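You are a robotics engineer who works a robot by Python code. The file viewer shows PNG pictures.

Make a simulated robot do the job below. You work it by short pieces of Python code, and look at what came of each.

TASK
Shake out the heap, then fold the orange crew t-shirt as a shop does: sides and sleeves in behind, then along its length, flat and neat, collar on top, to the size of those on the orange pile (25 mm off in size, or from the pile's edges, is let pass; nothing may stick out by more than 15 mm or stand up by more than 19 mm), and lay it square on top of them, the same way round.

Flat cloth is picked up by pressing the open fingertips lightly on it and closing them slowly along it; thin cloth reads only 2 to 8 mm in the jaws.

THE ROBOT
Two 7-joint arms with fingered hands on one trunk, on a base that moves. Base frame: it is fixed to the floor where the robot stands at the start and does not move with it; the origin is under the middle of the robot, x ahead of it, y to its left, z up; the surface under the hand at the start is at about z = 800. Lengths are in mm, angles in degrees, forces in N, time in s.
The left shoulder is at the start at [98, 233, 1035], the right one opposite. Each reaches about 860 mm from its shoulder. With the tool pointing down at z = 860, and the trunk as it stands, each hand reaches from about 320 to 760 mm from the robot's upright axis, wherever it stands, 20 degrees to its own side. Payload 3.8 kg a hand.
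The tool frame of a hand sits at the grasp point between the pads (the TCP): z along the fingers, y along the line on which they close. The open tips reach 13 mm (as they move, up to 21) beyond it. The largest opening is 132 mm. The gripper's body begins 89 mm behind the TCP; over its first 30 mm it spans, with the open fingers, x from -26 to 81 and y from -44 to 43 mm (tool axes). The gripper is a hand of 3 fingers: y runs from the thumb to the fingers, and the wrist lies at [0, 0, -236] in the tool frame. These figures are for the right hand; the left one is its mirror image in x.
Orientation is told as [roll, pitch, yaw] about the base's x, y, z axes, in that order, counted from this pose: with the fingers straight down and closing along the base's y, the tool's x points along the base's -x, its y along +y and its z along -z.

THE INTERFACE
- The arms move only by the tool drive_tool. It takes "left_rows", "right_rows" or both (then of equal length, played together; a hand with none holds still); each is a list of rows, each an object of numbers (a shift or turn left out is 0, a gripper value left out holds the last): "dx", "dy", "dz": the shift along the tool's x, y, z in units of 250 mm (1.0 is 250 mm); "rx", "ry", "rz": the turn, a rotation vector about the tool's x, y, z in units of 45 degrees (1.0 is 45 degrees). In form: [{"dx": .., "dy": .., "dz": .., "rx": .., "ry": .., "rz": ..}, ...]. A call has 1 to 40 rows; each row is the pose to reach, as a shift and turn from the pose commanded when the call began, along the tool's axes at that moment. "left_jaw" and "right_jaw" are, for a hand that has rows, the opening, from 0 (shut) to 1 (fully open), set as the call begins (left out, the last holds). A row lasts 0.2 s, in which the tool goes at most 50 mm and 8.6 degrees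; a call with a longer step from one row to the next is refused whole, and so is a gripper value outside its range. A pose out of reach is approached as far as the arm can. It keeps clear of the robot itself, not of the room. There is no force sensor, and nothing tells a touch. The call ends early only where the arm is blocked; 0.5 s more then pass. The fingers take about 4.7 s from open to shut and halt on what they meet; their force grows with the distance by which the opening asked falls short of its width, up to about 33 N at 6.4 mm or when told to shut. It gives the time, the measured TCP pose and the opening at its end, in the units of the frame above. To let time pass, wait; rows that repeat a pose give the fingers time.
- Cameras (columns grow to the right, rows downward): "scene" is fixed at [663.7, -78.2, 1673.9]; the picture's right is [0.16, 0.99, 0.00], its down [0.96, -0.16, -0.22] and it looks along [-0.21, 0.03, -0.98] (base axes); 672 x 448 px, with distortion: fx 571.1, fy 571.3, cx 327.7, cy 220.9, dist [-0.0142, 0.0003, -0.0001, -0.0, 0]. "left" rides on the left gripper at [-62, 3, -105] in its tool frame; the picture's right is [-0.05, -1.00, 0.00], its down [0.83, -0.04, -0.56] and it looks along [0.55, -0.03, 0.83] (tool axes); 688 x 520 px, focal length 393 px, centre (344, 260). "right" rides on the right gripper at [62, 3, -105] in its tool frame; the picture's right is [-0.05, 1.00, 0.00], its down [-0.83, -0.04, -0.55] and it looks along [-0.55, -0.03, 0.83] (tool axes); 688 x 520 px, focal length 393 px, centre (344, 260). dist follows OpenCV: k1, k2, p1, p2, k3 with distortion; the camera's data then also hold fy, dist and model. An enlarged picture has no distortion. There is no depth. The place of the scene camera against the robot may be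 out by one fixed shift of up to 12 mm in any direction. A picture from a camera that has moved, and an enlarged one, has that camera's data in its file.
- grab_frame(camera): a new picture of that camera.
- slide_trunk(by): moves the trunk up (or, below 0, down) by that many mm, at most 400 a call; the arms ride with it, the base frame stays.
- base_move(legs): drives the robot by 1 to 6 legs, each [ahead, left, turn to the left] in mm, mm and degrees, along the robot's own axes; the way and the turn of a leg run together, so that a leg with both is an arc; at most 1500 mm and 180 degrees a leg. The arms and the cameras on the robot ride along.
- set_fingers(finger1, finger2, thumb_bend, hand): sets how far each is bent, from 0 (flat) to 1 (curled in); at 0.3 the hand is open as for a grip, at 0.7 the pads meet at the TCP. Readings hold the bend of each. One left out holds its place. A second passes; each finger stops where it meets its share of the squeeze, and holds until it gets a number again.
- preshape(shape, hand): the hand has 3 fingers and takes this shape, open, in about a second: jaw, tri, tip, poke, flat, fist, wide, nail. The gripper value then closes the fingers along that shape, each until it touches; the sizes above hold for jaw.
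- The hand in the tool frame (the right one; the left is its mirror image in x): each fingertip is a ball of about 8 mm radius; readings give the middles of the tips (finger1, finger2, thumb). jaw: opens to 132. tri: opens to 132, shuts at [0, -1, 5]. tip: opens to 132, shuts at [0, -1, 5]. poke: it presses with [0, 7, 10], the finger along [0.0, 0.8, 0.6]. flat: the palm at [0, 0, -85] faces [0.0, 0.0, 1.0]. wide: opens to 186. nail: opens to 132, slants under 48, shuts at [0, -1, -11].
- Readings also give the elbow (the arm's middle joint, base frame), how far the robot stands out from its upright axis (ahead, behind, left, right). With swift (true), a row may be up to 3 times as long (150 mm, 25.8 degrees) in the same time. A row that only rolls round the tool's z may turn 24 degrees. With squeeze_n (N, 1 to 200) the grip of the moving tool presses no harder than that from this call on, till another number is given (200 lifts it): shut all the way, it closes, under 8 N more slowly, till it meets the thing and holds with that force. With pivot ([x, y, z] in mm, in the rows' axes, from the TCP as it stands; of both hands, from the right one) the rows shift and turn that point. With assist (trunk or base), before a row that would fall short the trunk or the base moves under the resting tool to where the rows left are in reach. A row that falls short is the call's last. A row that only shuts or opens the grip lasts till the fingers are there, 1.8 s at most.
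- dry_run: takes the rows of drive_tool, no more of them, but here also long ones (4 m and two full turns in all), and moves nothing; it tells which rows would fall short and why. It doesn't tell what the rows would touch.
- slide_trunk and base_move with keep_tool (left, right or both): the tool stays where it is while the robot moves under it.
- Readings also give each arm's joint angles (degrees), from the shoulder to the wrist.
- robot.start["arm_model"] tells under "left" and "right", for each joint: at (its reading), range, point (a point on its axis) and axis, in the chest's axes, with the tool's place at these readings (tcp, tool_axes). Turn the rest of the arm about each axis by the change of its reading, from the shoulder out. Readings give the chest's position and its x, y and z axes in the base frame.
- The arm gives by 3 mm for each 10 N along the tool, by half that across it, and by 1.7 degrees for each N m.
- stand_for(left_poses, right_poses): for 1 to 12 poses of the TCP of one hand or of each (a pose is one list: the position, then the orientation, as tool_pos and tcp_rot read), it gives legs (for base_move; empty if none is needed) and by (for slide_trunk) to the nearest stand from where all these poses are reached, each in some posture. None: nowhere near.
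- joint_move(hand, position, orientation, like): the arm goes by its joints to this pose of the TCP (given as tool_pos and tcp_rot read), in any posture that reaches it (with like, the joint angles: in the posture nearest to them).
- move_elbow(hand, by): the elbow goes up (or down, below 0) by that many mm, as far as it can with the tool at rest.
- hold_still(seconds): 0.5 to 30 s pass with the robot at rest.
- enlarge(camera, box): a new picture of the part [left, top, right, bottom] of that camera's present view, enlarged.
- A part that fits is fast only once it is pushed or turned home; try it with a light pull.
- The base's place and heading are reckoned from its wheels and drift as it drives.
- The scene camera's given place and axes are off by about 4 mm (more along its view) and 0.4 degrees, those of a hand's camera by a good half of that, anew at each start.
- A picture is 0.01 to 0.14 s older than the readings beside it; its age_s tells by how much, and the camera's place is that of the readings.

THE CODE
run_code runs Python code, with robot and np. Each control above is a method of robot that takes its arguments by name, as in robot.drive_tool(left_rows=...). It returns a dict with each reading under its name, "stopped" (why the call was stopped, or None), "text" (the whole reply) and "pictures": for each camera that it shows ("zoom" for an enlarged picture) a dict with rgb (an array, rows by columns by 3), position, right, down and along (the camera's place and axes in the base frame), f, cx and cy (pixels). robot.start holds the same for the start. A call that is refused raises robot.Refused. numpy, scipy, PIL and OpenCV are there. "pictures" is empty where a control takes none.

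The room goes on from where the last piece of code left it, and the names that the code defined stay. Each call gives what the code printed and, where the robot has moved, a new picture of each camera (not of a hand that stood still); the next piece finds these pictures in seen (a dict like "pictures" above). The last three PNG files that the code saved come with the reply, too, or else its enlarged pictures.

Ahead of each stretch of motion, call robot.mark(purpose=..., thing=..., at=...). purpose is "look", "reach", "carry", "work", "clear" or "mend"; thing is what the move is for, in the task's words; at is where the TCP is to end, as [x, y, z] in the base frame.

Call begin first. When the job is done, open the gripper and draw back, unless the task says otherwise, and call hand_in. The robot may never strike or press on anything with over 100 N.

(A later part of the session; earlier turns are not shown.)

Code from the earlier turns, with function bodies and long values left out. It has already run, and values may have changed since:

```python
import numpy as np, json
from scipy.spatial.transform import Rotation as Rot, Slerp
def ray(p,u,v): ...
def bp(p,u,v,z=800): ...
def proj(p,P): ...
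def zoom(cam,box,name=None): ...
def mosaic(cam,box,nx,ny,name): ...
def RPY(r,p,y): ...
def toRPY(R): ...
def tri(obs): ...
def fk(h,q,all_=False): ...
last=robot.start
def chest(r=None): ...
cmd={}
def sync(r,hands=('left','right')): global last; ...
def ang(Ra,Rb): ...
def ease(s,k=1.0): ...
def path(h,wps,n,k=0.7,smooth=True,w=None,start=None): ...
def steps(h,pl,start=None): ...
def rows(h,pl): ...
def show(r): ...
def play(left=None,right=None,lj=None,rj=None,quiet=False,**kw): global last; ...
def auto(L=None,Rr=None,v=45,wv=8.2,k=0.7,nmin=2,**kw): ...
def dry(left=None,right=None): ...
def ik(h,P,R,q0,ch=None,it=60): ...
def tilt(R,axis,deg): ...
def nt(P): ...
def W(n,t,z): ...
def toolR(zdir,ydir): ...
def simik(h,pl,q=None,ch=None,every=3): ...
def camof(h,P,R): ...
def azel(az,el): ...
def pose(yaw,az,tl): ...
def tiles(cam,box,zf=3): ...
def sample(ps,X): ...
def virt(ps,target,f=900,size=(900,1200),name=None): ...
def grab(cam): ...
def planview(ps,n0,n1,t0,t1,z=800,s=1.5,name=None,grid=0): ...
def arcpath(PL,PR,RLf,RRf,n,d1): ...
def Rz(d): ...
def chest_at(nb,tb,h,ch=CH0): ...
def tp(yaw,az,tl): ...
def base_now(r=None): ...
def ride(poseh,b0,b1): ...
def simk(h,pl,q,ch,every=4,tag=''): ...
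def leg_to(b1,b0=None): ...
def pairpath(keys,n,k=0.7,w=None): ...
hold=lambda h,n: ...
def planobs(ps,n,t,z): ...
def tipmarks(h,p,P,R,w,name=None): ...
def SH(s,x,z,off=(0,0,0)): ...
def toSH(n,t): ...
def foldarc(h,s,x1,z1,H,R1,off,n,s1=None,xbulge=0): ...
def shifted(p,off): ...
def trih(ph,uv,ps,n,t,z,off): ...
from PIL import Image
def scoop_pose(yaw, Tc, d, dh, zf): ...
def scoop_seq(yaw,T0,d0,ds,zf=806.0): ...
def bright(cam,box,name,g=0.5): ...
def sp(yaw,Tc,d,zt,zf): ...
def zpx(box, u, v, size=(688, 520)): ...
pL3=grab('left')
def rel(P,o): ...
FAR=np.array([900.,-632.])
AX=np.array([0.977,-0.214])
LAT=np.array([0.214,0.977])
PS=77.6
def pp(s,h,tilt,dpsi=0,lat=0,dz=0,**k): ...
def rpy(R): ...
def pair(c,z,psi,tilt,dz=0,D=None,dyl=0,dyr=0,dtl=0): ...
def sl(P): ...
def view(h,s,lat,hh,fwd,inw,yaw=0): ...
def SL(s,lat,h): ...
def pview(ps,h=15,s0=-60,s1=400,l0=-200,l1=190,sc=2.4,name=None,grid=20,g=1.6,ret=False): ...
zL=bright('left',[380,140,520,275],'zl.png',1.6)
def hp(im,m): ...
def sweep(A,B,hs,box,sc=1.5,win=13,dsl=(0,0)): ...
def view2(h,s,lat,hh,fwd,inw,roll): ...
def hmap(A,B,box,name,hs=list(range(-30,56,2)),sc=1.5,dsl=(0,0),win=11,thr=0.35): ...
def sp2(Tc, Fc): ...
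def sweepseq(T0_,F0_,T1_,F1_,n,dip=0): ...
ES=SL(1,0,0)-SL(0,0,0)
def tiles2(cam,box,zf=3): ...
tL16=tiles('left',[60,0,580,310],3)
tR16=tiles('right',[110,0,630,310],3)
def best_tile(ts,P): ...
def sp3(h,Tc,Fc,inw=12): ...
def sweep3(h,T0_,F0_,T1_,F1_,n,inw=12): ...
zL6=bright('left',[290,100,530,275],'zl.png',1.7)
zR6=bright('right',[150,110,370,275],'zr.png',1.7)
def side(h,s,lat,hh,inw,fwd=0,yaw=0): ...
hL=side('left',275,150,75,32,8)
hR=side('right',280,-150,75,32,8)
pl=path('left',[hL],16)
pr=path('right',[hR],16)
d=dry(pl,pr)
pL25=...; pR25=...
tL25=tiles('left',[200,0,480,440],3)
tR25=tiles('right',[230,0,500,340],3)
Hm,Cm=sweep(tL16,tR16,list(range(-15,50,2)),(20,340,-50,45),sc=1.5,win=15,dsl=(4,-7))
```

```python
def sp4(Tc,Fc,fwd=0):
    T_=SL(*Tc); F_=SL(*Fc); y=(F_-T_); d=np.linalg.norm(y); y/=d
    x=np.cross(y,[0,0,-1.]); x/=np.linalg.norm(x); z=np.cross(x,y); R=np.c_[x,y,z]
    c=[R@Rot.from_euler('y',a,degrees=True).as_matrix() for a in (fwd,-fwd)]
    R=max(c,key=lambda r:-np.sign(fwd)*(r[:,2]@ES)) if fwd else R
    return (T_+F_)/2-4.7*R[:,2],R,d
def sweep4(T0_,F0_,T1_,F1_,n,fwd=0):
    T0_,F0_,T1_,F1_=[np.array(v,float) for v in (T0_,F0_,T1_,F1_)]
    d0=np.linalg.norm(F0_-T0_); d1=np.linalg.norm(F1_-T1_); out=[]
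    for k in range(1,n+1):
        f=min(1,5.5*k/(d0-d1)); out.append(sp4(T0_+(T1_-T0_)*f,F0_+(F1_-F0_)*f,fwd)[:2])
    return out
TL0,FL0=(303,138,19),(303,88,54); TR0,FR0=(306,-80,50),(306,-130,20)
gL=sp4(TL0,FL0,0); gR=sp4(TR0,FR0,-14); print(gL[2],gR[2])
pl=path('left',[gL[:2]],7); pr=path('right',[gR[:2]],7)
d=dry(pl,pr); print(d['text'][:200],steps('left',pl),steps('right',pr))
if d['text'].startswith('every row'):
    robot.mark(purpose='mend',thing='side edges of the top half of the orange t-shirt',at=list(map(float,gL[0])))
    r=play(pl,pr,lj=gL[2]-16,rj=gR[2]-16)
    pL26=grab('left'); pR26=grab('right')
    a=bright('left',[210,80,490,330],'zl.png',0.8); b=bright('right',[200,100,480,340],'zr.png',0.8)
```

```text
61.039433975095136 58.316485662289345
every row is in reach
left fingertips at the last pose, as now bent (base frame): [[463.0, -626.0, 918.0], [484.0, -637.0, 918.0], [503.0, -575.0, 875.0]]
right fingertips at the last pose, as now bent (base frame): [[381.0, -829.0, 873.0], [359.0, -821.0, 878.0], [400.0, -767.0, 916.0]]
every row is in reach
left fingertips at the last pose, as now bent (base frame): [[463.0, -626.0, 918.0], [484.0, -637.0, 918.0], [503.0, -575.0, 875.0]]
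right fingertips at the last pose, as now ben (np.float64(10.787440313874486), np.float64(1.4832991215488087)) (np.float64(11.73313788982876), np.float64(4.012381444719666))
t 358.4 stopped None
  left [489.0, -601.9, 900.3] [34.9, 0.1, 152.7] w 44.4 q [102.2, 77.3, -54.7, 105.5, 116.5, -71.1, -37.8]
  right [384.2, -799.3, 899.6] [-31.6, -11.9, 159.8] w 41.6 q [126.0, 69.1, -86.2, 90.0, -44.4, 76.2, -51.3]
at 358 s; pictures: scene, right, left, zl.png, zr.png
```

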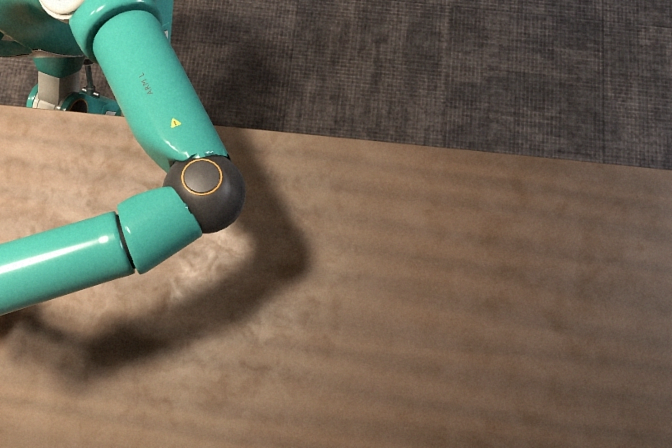

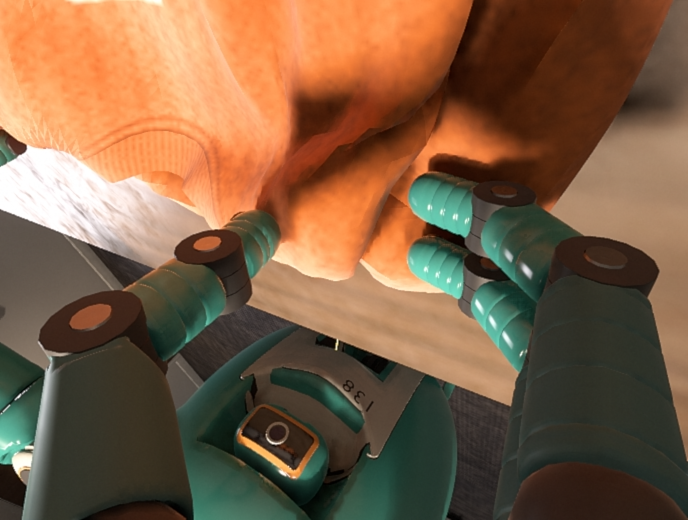

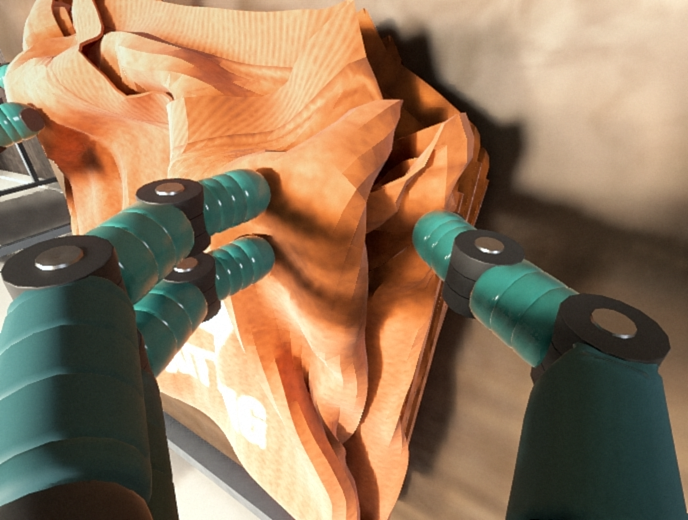

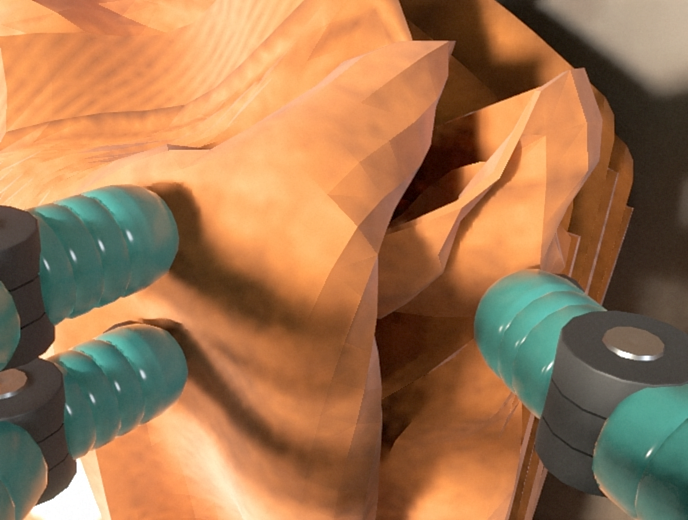

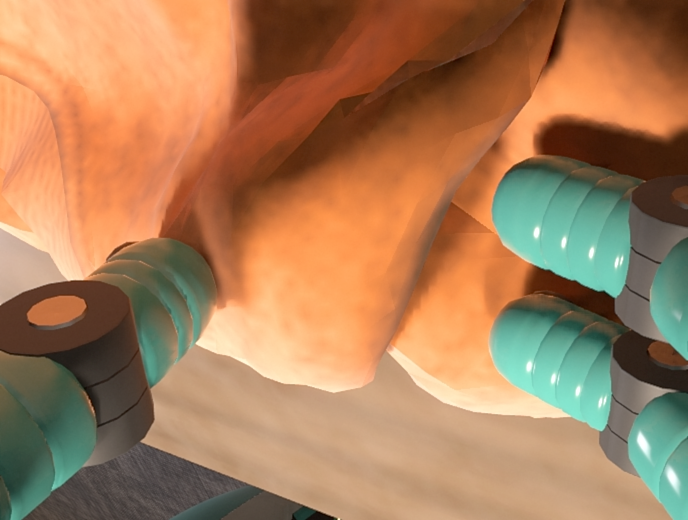

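```python
P,e=tri([(a,453,42),(zL6,528,357)]); print('L corner',sl(P),e)
print('Ledge',[tuple(map(int,sl(bp(a,380,270,860+h)))) for h in (20,30,40)],'Redge',[tuple(map(int,sl(bp(b,415,280,860+h)))) for h in (10,20,30)],[tuple(map(int,sl(bp(b,470,175,860+h)))) for h in (10,20,30)])
sl_=sweep4((303,138,21),FL0,(305,106,29),(305,93,39),11,0); sr_=sweep4(TR0,(306,-130,18),(308,-86,33),(308,-99,23),11,-14)
r=play(sl_,sr_,lj=0,rj=0); print(r['left_fingertips'],r['right_fingertips'])
a=bright('left',[210,80,490,330],'zl.png',0.8); b=bright('right',[200,100,480,340],'zr.png',0.8)
```

```text
L corner [335. 112.   1.] [2.394983342328063, 2.3949833423280653]
Ledge [(304, 112, 20), (310, 118, 30), (315, 123, 40)] Redge [(328, -103, 10), (318, -108, 20), (307, -113, 30)] [(302, -112, 10), (294, -116, 20), (286, -121, 30)]
t 361.1 stopped None
  left [481.2, -612.2, 897.6] [37.5, -0.2, 152.7] w 0.0 q [100.5, 76.4, -54.1, 106.1, 116.9, -68.5, -37.6]
  right [388.2, -787.9, 892.2] [-38.2, -11.0, 161.1] w 0.0 q [122.1, 70.1, -85.0, 91.3, -40.9, 71.1, -55.7]
[[-12.2, 10.2, 5.9], [12.2, 9.0, 6.8], [-0.4, -6.8, 6.0]] [[12.2, 10.4, 6.1], [-11.6, 8.4, 6.5], [0.2, -10.3, 6.4]]
at 361 s; pictures: scene, right, left, zl.png, zr.png
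```

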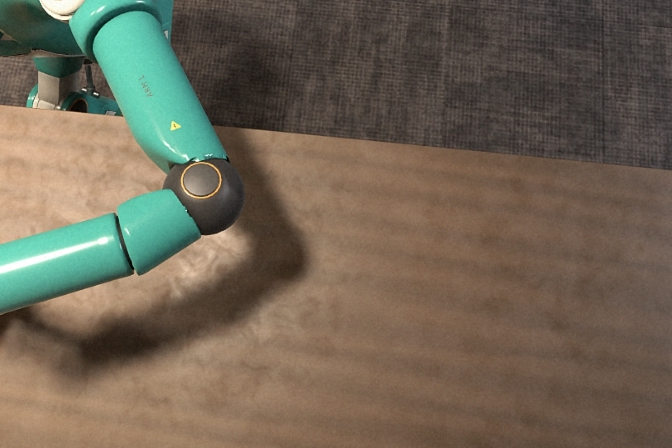

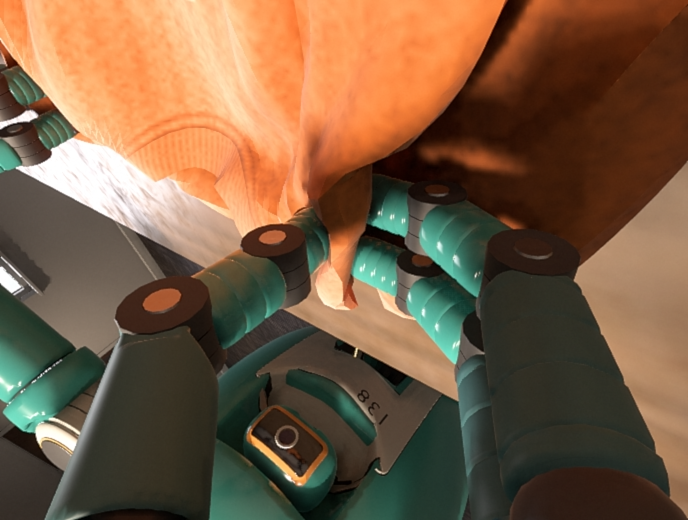

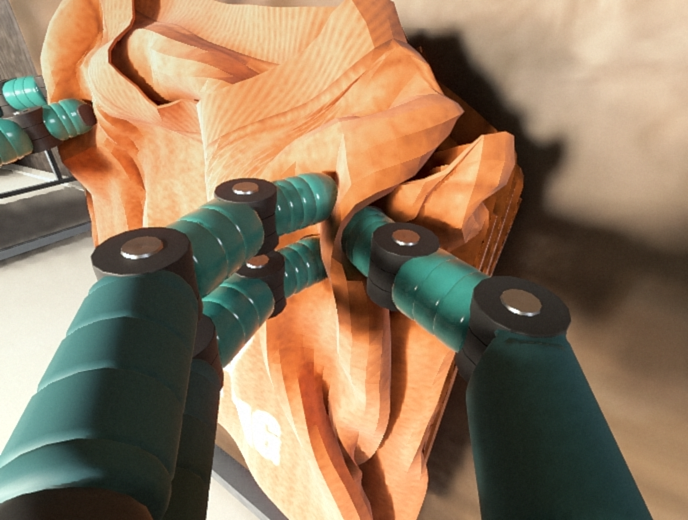

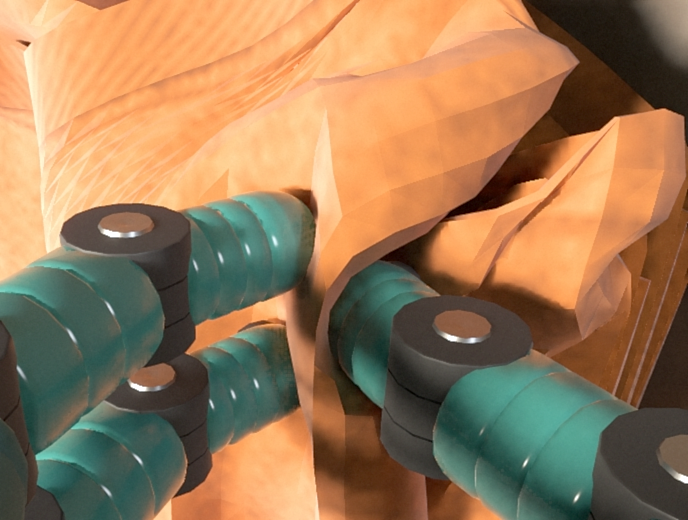

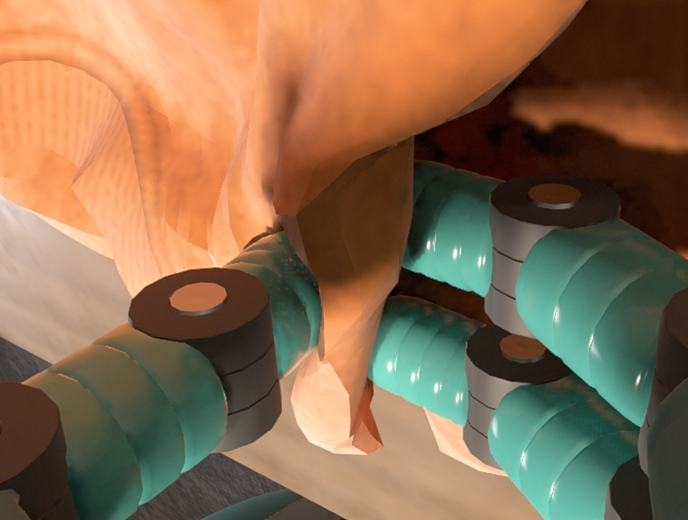

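```python
print(sl(cmd['left'][0]),sl(cmd['right'][0]))
kL=side('left',330,110,68,42,0); kR=side('right',330,-116,68,42,0)
pl=path('left',[side('left',312,104,56,40,0),kL],8); pr=path('right',[side('right',313,-102,54,40,-8),kR],8)
d=dry(pl,pr); print(d['text'][:100])
robot.mark(purpose='mend',thing='top half of the folded orange t-shirt',at=list(map(float,kL[0])))
r=play(pl,pr); print(r['left_fingertips'],r['right_fingertips'])
pL27=grab('left'); pR27=grab('right')
```

```text
[305. 102.  38.] [307. -95.  32.]
every row is in reach
left fingertips at the last pose, as now bent (base frame): [[447.0, -598.0, 931.0], [468.0, -609.0, 930.0], [463.0, -593.0, 920.0]]
right fingertips at the last pose, as now bent (base frame): [[368.0, -804.0, 917.0], [347.0, -791.0, 918.0], [363.0, -786.0, 930.0]]
every row is in reach
left fingertips at the last pose, as now bent (base frame): [[447.0, -598.0, 9
t 363.6 stopped None
  left [463.1, -594.3, 927.6] [42.0, -0.2, 152.6] w 0.0 q [99.4, 82.3, -51.2, 110.7, 123.6, -66.0, -39.0]
  right [358.7, -795.8, 928.3] [-41.9, 0.0, 152.8] w 0.0 q [124.6, 85.5, -83.8, 110.2, -45.4, 56.6, -48.9]
[[-11.3, 9.6, 4.2], [12.2, 9.0, 6.8], [0.3, -6.3, 5.0]] [[11.9, 10.1, 5.1], [-11.6, 8.4, 6.5], [-0.4, -9.0, 4.7]]
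at 364 s; pictures: scene, right, left
```

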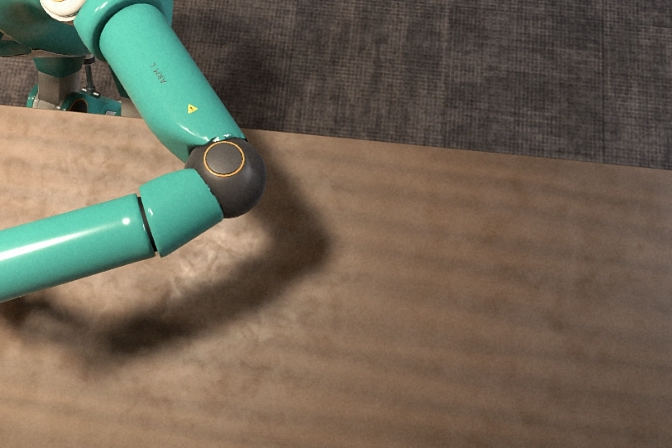

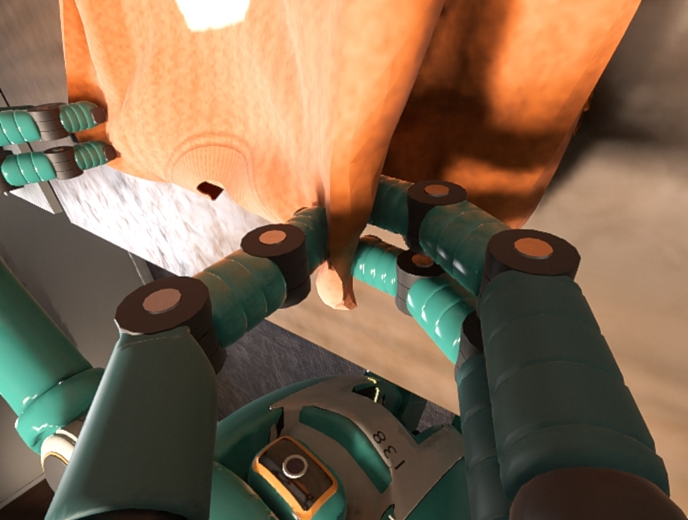

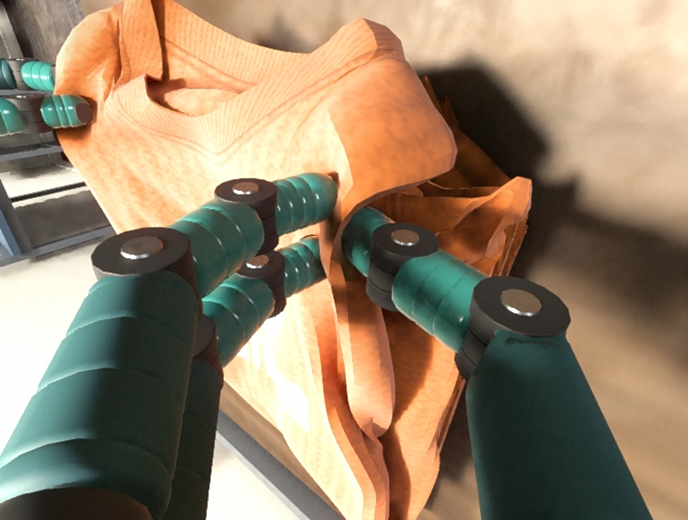

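```python
a=bright('left',[220,270,480,520],'zl.png',1.2); b=bright('left',[30,0,470,230],'zl2.png',1.3); c=bright('right',[50,0,470,260],'zr.png',1.3)
for uv in [(378,432),(392,380),(380,310),(385,480),(330,420),(320,300),(452,160)]:
    print(uv,[tuple(map(int,sl(bp(pL27,*uv,860+h)))) for h in (10,20,30,45,60)])
```

```text
(378, 432) [(155, 102, 10), (173, 108, 20), (190, 113, 30), (215, 122, 45), (241, 130, 60)]
(392, 380) [(210, 106, 10), (223, 111, 20), (236, 116, 30), (256, 124, 45), (276, 132, 60)]
(380, 310) [(254, 91, 10), (264, 97, 20), (274, 104, 30), (289, 113, 45), (304, 123, 60)]
(385, 480) [(111, 114, 10), (131, 119, 20), (152, 124, 30), (182, 131, 45), (213, 138, 60)]
(330, 420) [(125, 60, 10), (145, 69, 20), (164, 77, 30), (193, 90, 45), (222, 103, 60)]
(320, 300) [(234, 46, 10), (246, 56, 20), (257, 65, 30), (274, 80, 45), (291, 94, 60)]
(452, 160) [(343, 114, 10), (346, 118, 20), (350, 123, 30), (355, 130, 45), (360, 137, 60)]
at 364 s; pictures: zl.png, zl2.png, zr.png
```

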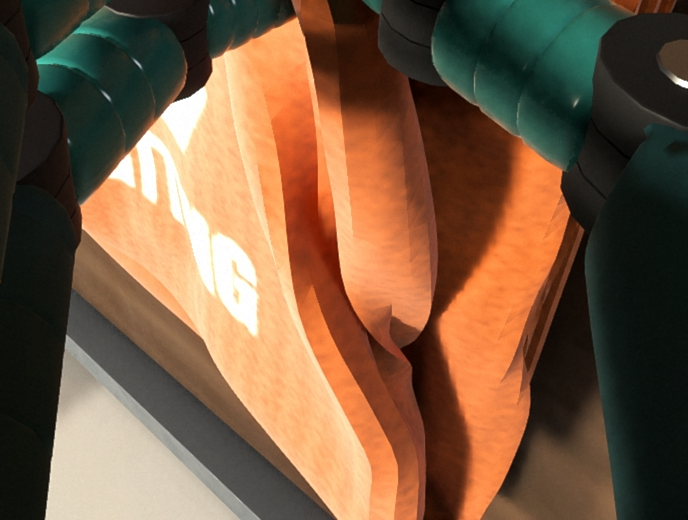

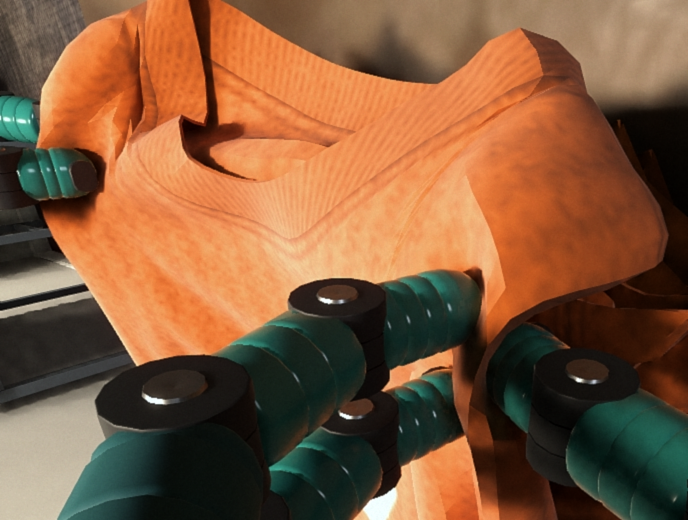

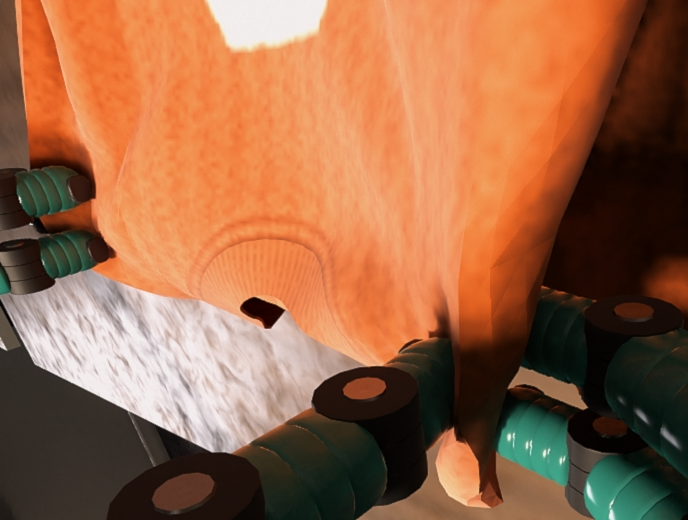

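```python
kL=side('left',338,121,88,42,0); kR=side('right',332,-120,88,42,0)
pl=path('left',[kL],5); pr=path('right',[kR],5)
robot.mark(purpose='mend',thing='top half of the folded orange t-shirt',at=list(map(float,kL[0])))
r=play(pl,pr); print(r['left_fingertips'],r['right_fingertips'])
pL28=grab('left'); pR28=grab('right')
a=bright('left',[220,270,480,520],'zl.png',1.2); b=bright('left',[30,0,470,230],'zl2.png',1.3)
```

```text
t 365.4 stopped None
  left [460.5, -581.1, 948.1] [41.9, -0.2, 152.6] w 0.0 q [100.1, 84.7, -49.2, 111.3, 126.1, -68.2, -38.8]
  right [354.7, -797.6, 948.2] [-41.8, 0.0, 152.8] w 0.0 q [126.0, 86.3, -82.4, 109.7, -44.3, 59.2, -47.9]
[[-11.3, 9.6, 4.2], [12.2, 9.0, 6.8], [0.3, -6.3, 5.0]] [[11.9, 10.1, 5.1], [-11.6, 8.4, 6.5], [-0.4, -9.0, 4.7]]
at 366 s; pictures: scene, right, left, zl.png, zl2.png
```

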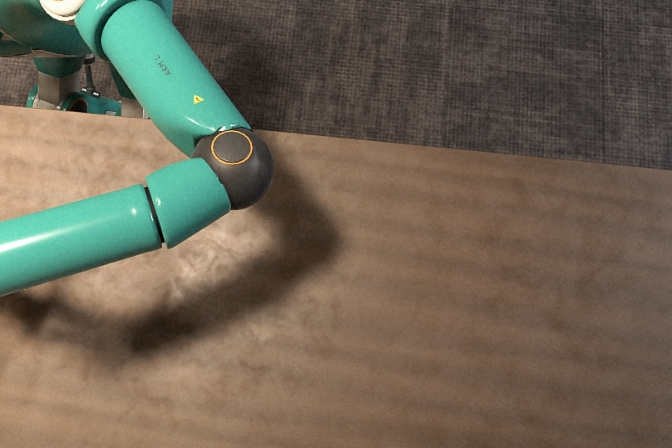

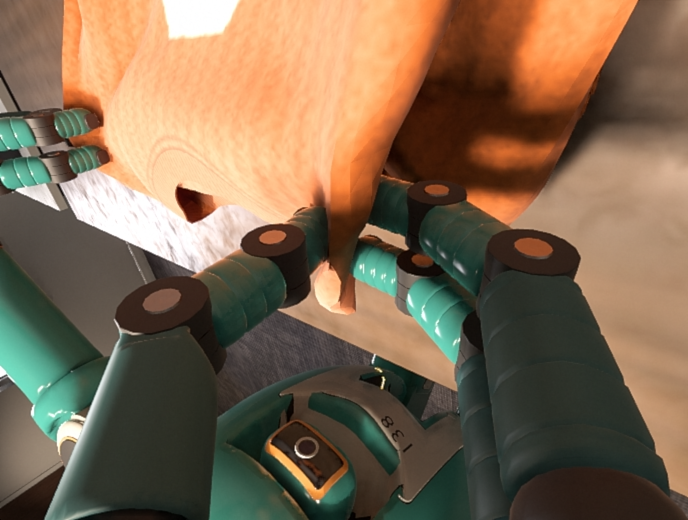

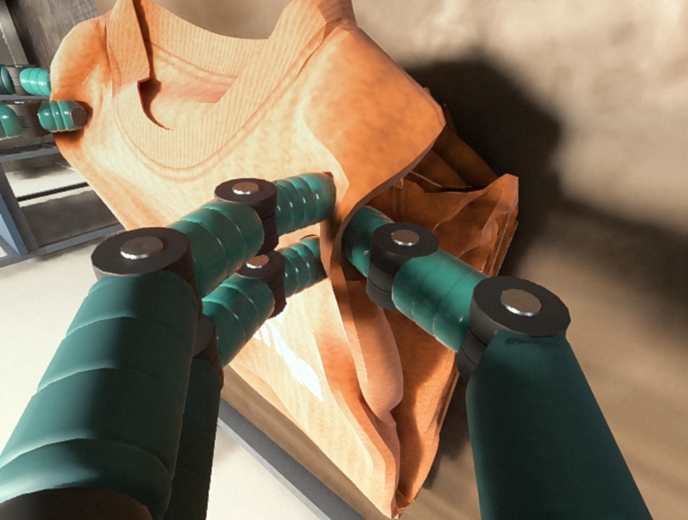

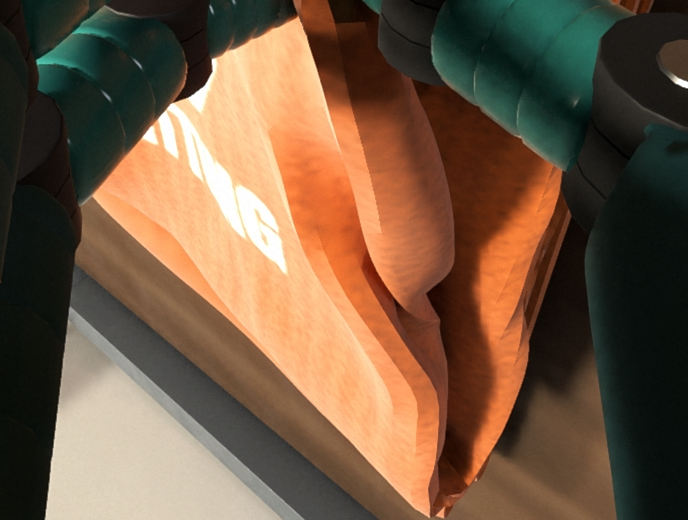

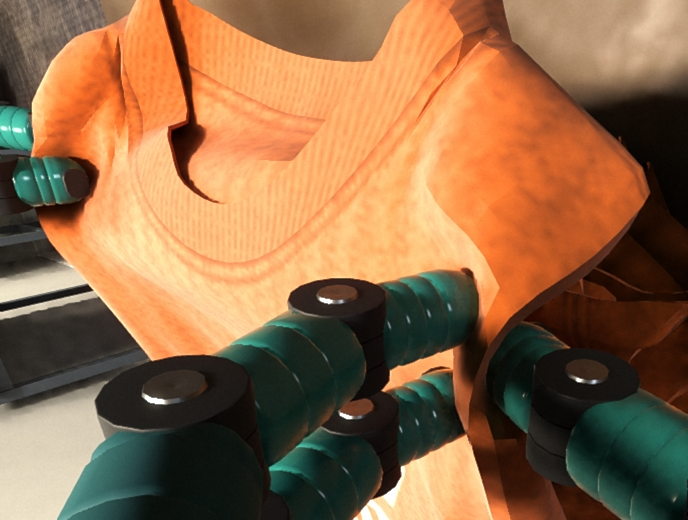

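```python
kL=side('left',312,124,150,42,0); kR=side('right',302,-121,150,42,0)
pl=path('left',[kL],7); pr=path('right',[kR],7)
d=dry(pl,pr); print(d['text'][:100])
robot.mark(purpose='mend',thing='top half of the folded orange t-shirt',at=list(map(float,kL[0])))
r=play(pl,pr); print(r['left_fingertips'],r['right_fingertips'])
pL29=grab('left'); pR29=grab('right')
a=bright('left',[280,240,520,500],'zl.png',1.0); b=bright('left',[340,60,600,280],'zl2.png',0.7); c=bright('right',[330,0,620,230],'zr.png',0.7)
```

```text
every row is in reach
left fingertips at the last pose, as now bent (base frame): [[469.0, -594.0, 1013.0], [490.0, -606.0, 1011.0], [486.0, -589.0, 1002.0]]
right fingertips at the last pose, as now bent (base frame): [[390.0, -822.0, 1000.0], [370.0, -809.0, 1000.0], [386.0, -803.0, 1012.0]]
every row is in reach
left fingertips at the last pose, as now bent (base frame): [[469.0, -594.0, 1
t 367.5 stopped None
  left [485.2, -590.2, 1010.1] [41.9, -0.2, 152.7] w 0.0 q [107.8, 80.0, -47.0, 100.5, 127.4, -78.3, -37.2]
  right [381.6, -812.2, 1010.2] [-41.8, 0.0, 152.7] w 0.0 q [130.5, 81.5, -78.7, 97.8, -41.9, 69.3, -47.1]
[[-11.3, 9.6, 4.2], [12.2, 9.0, 6.8], [0.3, -6.3, 5.0]] [[11.9, 10.1, 5.1], [-11.6, 8.4, 6.5], [-0.4, -9.0, 4.7]]
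at 368 s; pictures: scene, right, left, zl.png, zl2.png, zr.png
```

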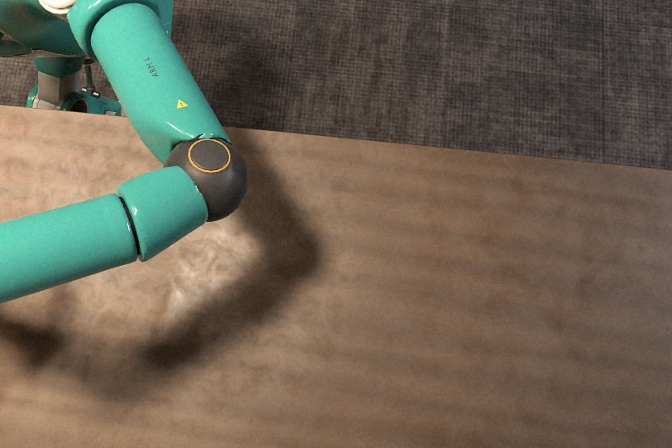

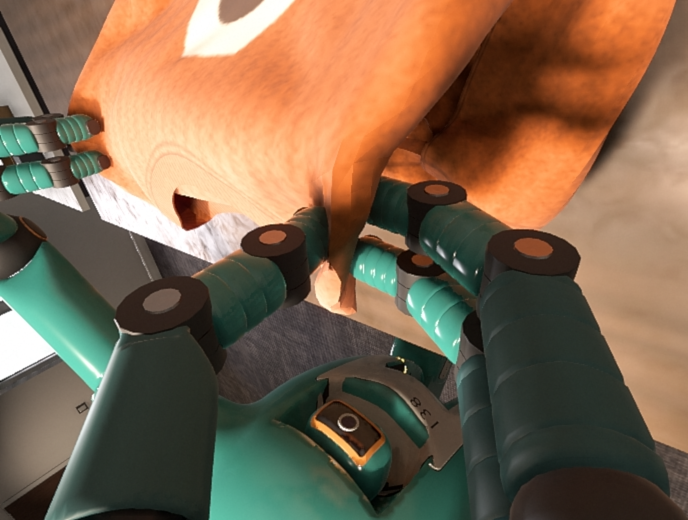

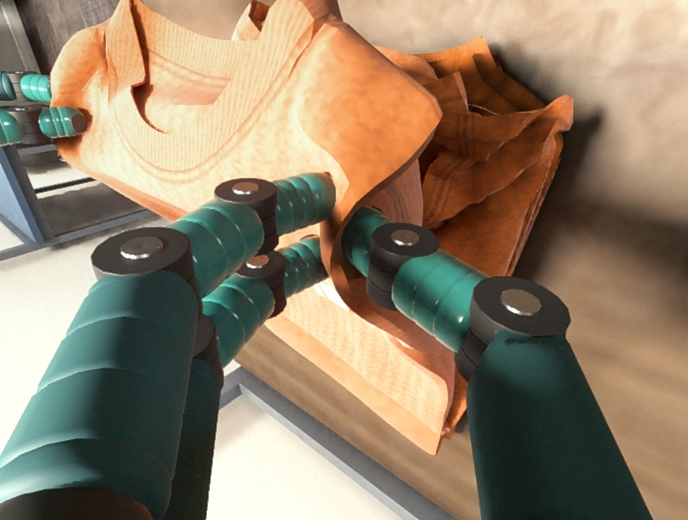

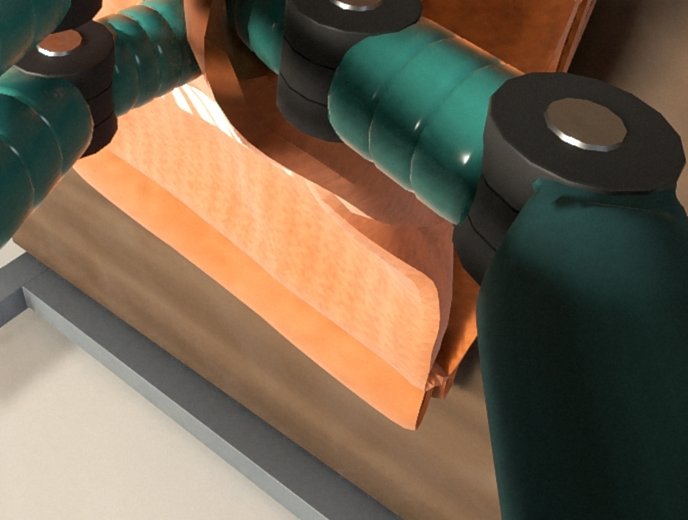

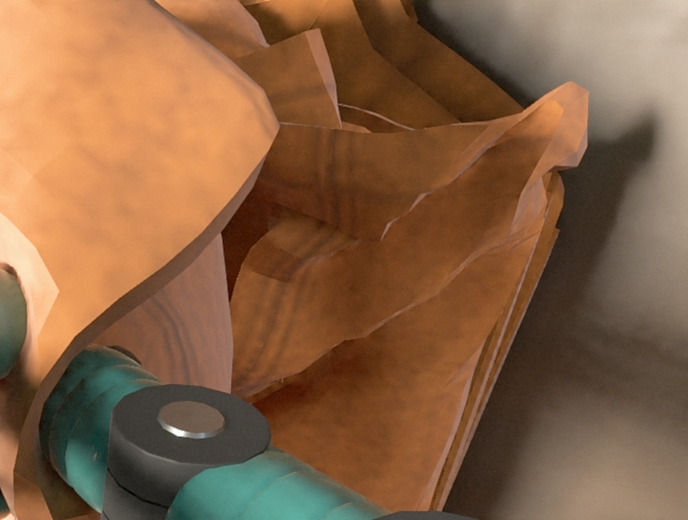

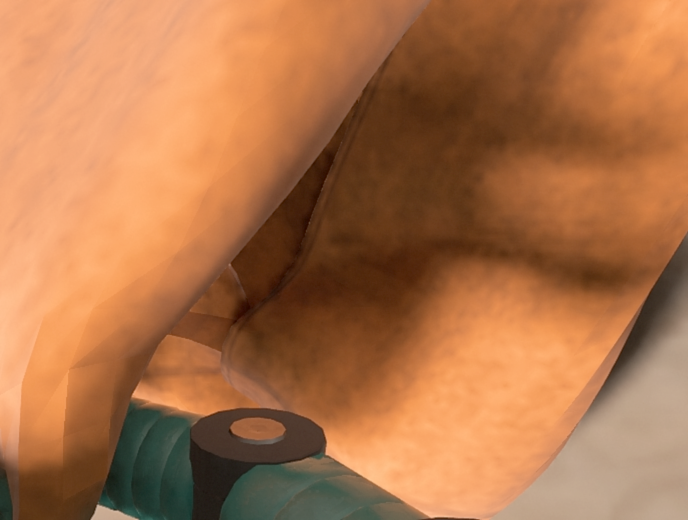

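```python
print(sl(pL29['position']))
for nm,(p,u,v) in dict(pileFL=(a,415,428),foldL=(a,425,392),foldmid=(a,250,260),pilemid=(a,250,310),foldmid2=(a,110,150),pilemid2=(a,85,178),hemLc=(b,585,85)).items():
    print(nm,[tuple(map(int,sl(bp(p,u,v,860+h)))) for h in (-20,-10,0,10,20)])
P,e=tri([(a,415,428),(zL,0,0)]) if False else (None,None)
for nm,obs in dict(pileFL=[(a,415,428),(pL3,149,121)]).items():
    P,e=tri(obs); print(nm,sl(P),e)
```

```text
[374. 192. 230.]
pileFL [(-16, 127, -20), (0, 129, -10), (15, 132, 0), (31, 134, 10), (47, 137, 20)]
foldL [(15, 126, -20), (30, 128, -10), (44, 131, 0), (58, 134, 10), (73, 136, 20)]
foldmid [(18, 9, -20), (32, 17, -10), (46, 24, 0), (61, 31, 10), (75, 39, 20)]
pilemid [(-24, 13, -20), (-8, 21, -10), (8, 28, 0), (24, 35, 10), (40, 42, 20)]
foldmid2 [(24, -113, -20), (38, -100, -10), (52, -88, 0), (66, -76, 10), (80, -64, 20)]
pilemid2 [(-20, -141, -20), (-4, -128, -10), (11, -115, 0), (27, -101, 10), (43, -88, 20)]
hemLc [(337, 135, -20), (339, 137, -10), (340, 139, 0), (342, 142, 10), (343, 144, 20)]
pileFL [ -5. 129. -14.] [1.1520495285221242, 1.1520495285225125]
at 368 s; pictures: none, as the robot has not moved
```

```python
keysL=[side('left',331,119,102,44,0),side('left',343,115,55,47,0),side('left',347,114,27,50,0)]
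keysR=[side('right',324,-126,102,44,0),side('right',338,-130,57,47,0),side('right',343,-131,31,50,0)]
pl=path('left',keysL,12); pr=path('right',keysR,12)
d=dry(pl,pr); print(d['text'][:100])
robot.mark(purpose='mend',thing='top half of the folded orange t-shirt',at=list(map(float,pl[-1][0])))
r=play(pl,pr); print(r['left_fingertips'],r['right_fingertips'])
pL30=grab('left'); pR30=grab('right')
```

```text
every row is in reach
left fingertips at the last pose, as now bent (base frame): [[434.0, -586.0, 891.0], [455.0, -598.0, 889.0], [449.0, -583.0, 879.0]]
right fingertips at the last pose, as now bent (base frame): [[350.0, -810.0, 880.0], [329.0, -797.0, 881.0], [345.0, -794.0, 895.0]]
every row is in reach
left fingertips at the last pose, as now bent (base frame): [[434.0, -586.0, 8
t 370.6 stopped None
  left [449.0, -583.1, 886.9] [50.0, -0.2, 152.6] w 0.0 q [87.4, 86.9, -50.1, 115.7, 129.3, -53.8, -49.7]
  right [340.3, -802.1, 890.7] [-50.0, 0.1, 152.6] w 0.0 q [114.5, 90.6, -83.7, 113.8, -37.6, 48.2, -62.8]
[[-11.3, 9.6, 4.2], [12.1, 8.6, 6.6], [-0.3, -5.0, 4.7]] [[11.9, 9.6, 5.0], [-11.7, 7.5, 6.4], [-0.1, -10.0, 4.3]]
at 371 s; pictures: scene, right, left
```

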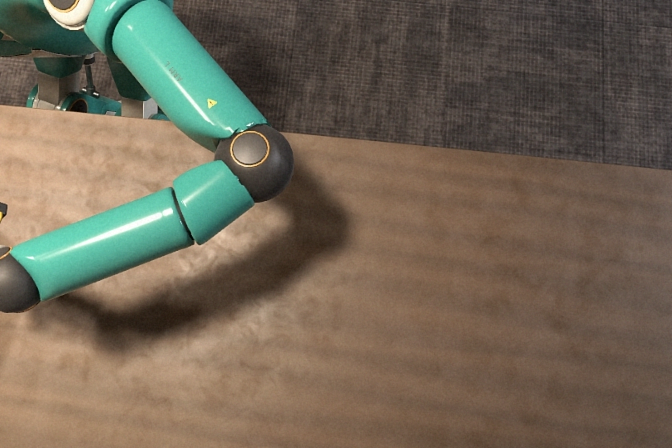

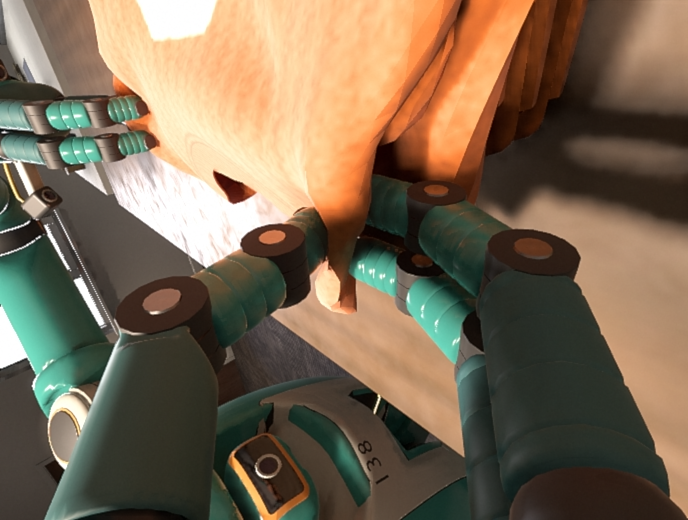

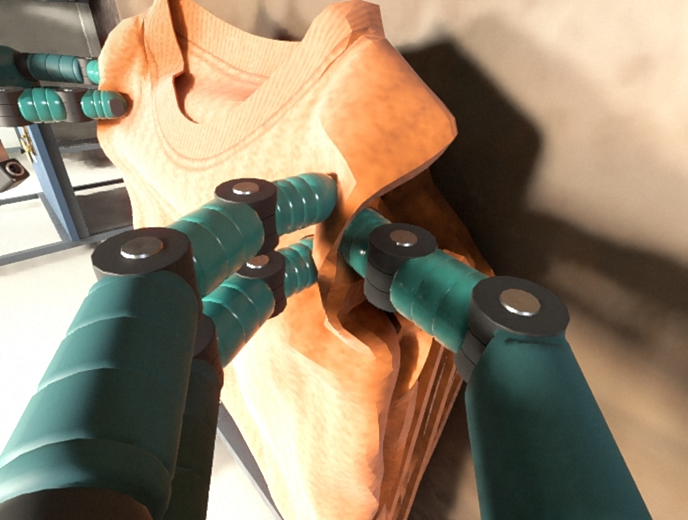

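```python
pl=path('left',[side('left',363,115,26,50,0)],4); pr=path('right',[side('right',353,-131,30,50,0)],4)
robot.mark(purpose='mend',thing='top half of the folded orange t-shirt',at=list(map(float,pl[-1][0])))
r=play(pl,pr); print(r['left_fingertips'],r['right_fingertips'])
pL31=grab('left'); pR31=grab('right')
```

```text
t 372.3 stopped None
  left [434.9, -574.6, 886.4] [50.0, -0.2, 152.6] w 0.0 q [85.9, 89.3, -49.3, 119.2, 129.7, -52.1, -49.2]
  right [331.4, -798.1, 890.0] [-49.9, 0.1, 152.6] w 0.0 q [114.2, 92.0, -83.6, 116.0, -38.1, 47.4, -62.2]
[[-11.3, 9.6, 4.2], [12.1, 8.6, 6.6], [-0.3, -5.0, 4.7]] [[11.9, 9.6, 5.0], [-11.7, 7.5, 6.4], [-0.1, -10.0, 4.3]]
at 373 s; pictures: scene, right, left
```

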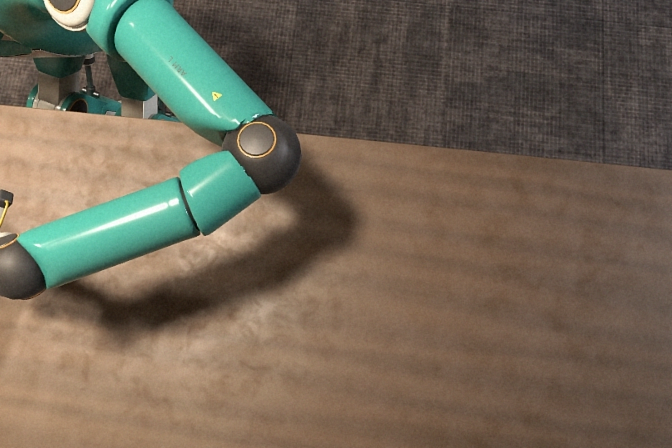

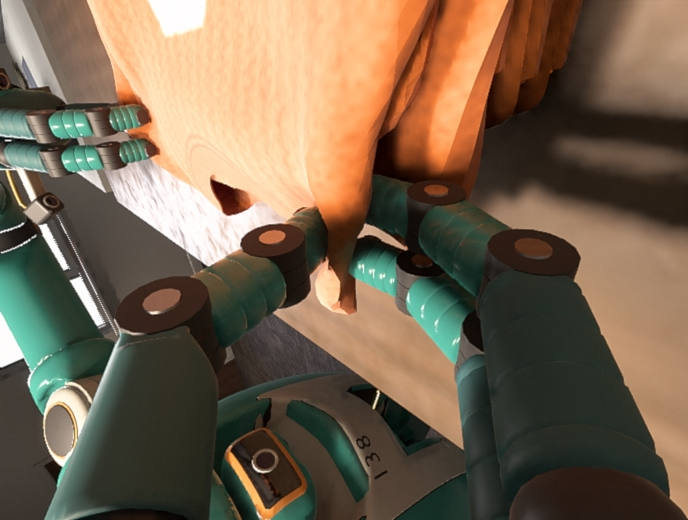

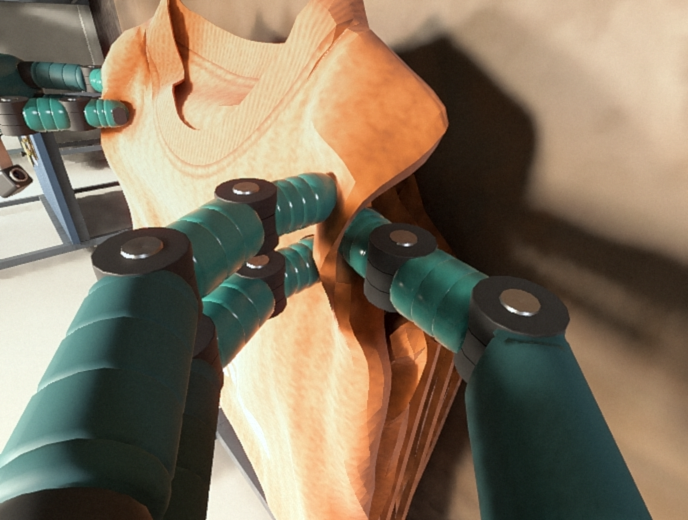

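```python
pl=path('left',[side('left',363,117,30,50,0)],7); pr=path('right',[side('right',353,-133,34,50,0)],7)
sv=dict(cmd); cmd['left']=pl[-1]; cmd['right']=pr[-1]
pl2=path('left',[side('left',363,160,30,50,0),side('left',330,190,55,44,6),side('left',230,185,75,38,14)],14); pr2=path('right',[side('right',353,-180,36,50,0),side('right',320,-208,58,44,6),side('right',230,-200,75,38,14)],14); cmd.update(sv)
d=dry(pl+pl2,pr+pr2); print(d['text'][:100])
if d['text'].startswith('every row'):
    robot.mark(purpose='clear',thing='top half of the folded orange t-shirt',at=list(map(float,pl2[-1][0])))
    r=play(pl+pl2,pr+pr2,lj=16,rj=18); print(r['left_fingertips'],r['right_fingertips'])
    pL32=grab('left'); pR32=grab('right')
```

```text
every row is in reach
left fingertips at the last pose, as now bent (base frame): [[570.0, -579.0, 935.0], [592.0, -588.0, 938.0], [587.0, -573.0, 928.0]]
right fingertips at the last pose, as now bent (base frame): [[418.0, -926.0, 928.0], [399.0, -912.0, 924.0], [414.0, -906.0, 937.0]]
every row is in reach
left fingertips at the last pose, as now bent (base frame): [[570.0, -579.0, 9
t 377.8 stopped None
  left [585.5, -574.0, 934.5] [38.2, 10.8, 156.4] w 17.4 q [98.2, 80.8, -47.8, 94.2, 116.1, -71.1, -52.2]
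  right [409.1, -916.8, 935.0] [-37.8, 11.1, 148.7] w 18.7 q [122.4, 85.1, -82.2, 93.0, -50.4, 61.2, -61.7]
[[-12.3, 16.0, 5.6], [12.2, 16.2, 5.0], [-0.7, -16.5, 3.1]] [[12.4, 17.1, 5.2], [-12.1, 17.2, 4.9], [-0.5, -18.4, 4.5]]
at 378 s; pictures: scene, right, left
```

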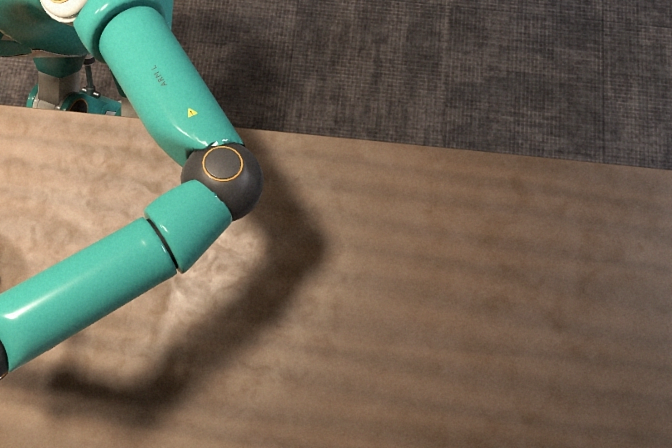

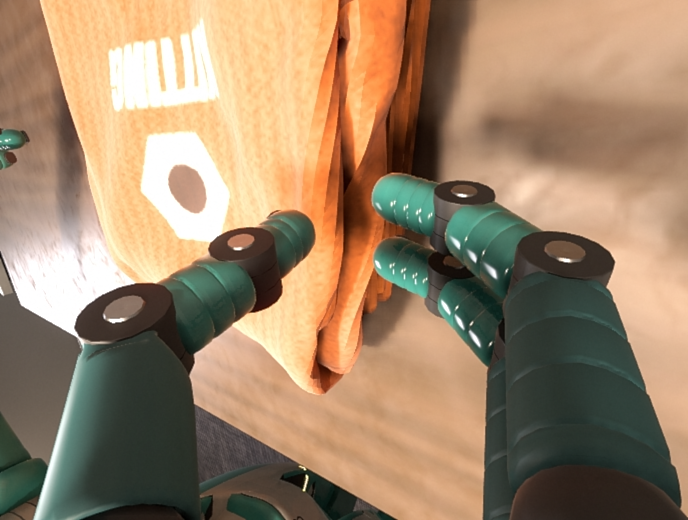

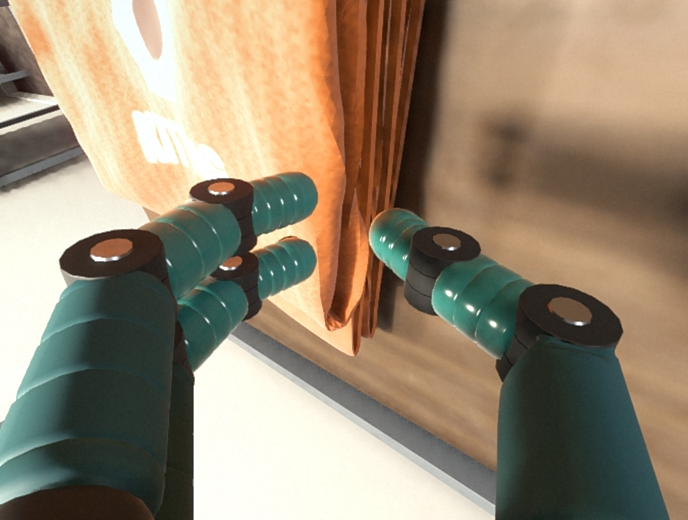

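```python
print(base_now())
print({k:(v if not isinstance(v,dict) else '...') for k,v in last.items() if k not in('text','pictures')})
```

```text
(np.float64(102.15196507638636), np.float64(-458.61279531979125), np.float64(-12.73))
{'stopped': None, 'time': 377.8, 'left_tool_pos': [585.5, -574.0, 934.5], 'left_tcp_rot': [38.2, 10.8, 156.4], 'left_gripper_width': 17.4, 'left_shape': 'jaw', 'left_bend': [0.65, 0.65, 0.65], 'left_fingertips': [[-12.3, 16.0, 5.6], [12.2, 16.2, 5.0], [-0.7, -16.5, 3.1]], 'left_joint angles': [98.2, 80.8, -47.8, 94.2, 116.1, -71.1, -52.2], 'left_elbow': [467.8, -174.0, 1042.6], 'right_tool_pos': [409.1, -916.8, 935.0], 'right_tcp_rot': [-37.8, 11.1, 148.7], 'right_gripper_width': 18.7, 'right_shape': 'jaw', 'right_bend': [0.64, 0.64, 0.64], 'right_fingertips': [[12.4, 17.1, 5.2], [-12.1, 17.2, 4.9], [-0.5, -18.4, 4.5]], 'right_joint angles': [122.4, 85.1, -82.2, 93.0, -50.4, 61.2, -61.7], 'right_elbow': [3.9, -1031.0, 1104.0], "left joints allow a turn about the tool's z of": [120.0, -230.0], "right joints allow a turn about the tool's z of": [260.0, -110.0], 'trunk travel left (down, up)': [-321.0, 161.0], 'robot x, y, heading': [-20.6, -469.4, -27.8], 'stands out': [660.0, 280.0, 560.0, 550.0], 'chest position': [21.5, -491.7, 1021.3], 'chest axes': [[0.7552, -0.4013, -0.5182], [0.4692, 0.8831, 0.0], [0.4576, -0.2432, 0.8552]]}
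at 378 s; pictures: none, as the robot has not moved
```

```python
pL=grab('left');pR=grab('right')
Image.fromarray(np.hstack([pL['rgb'],pR['rgb']])).save('a.png')
```

```text
at 378 s; pictures: a.png
```

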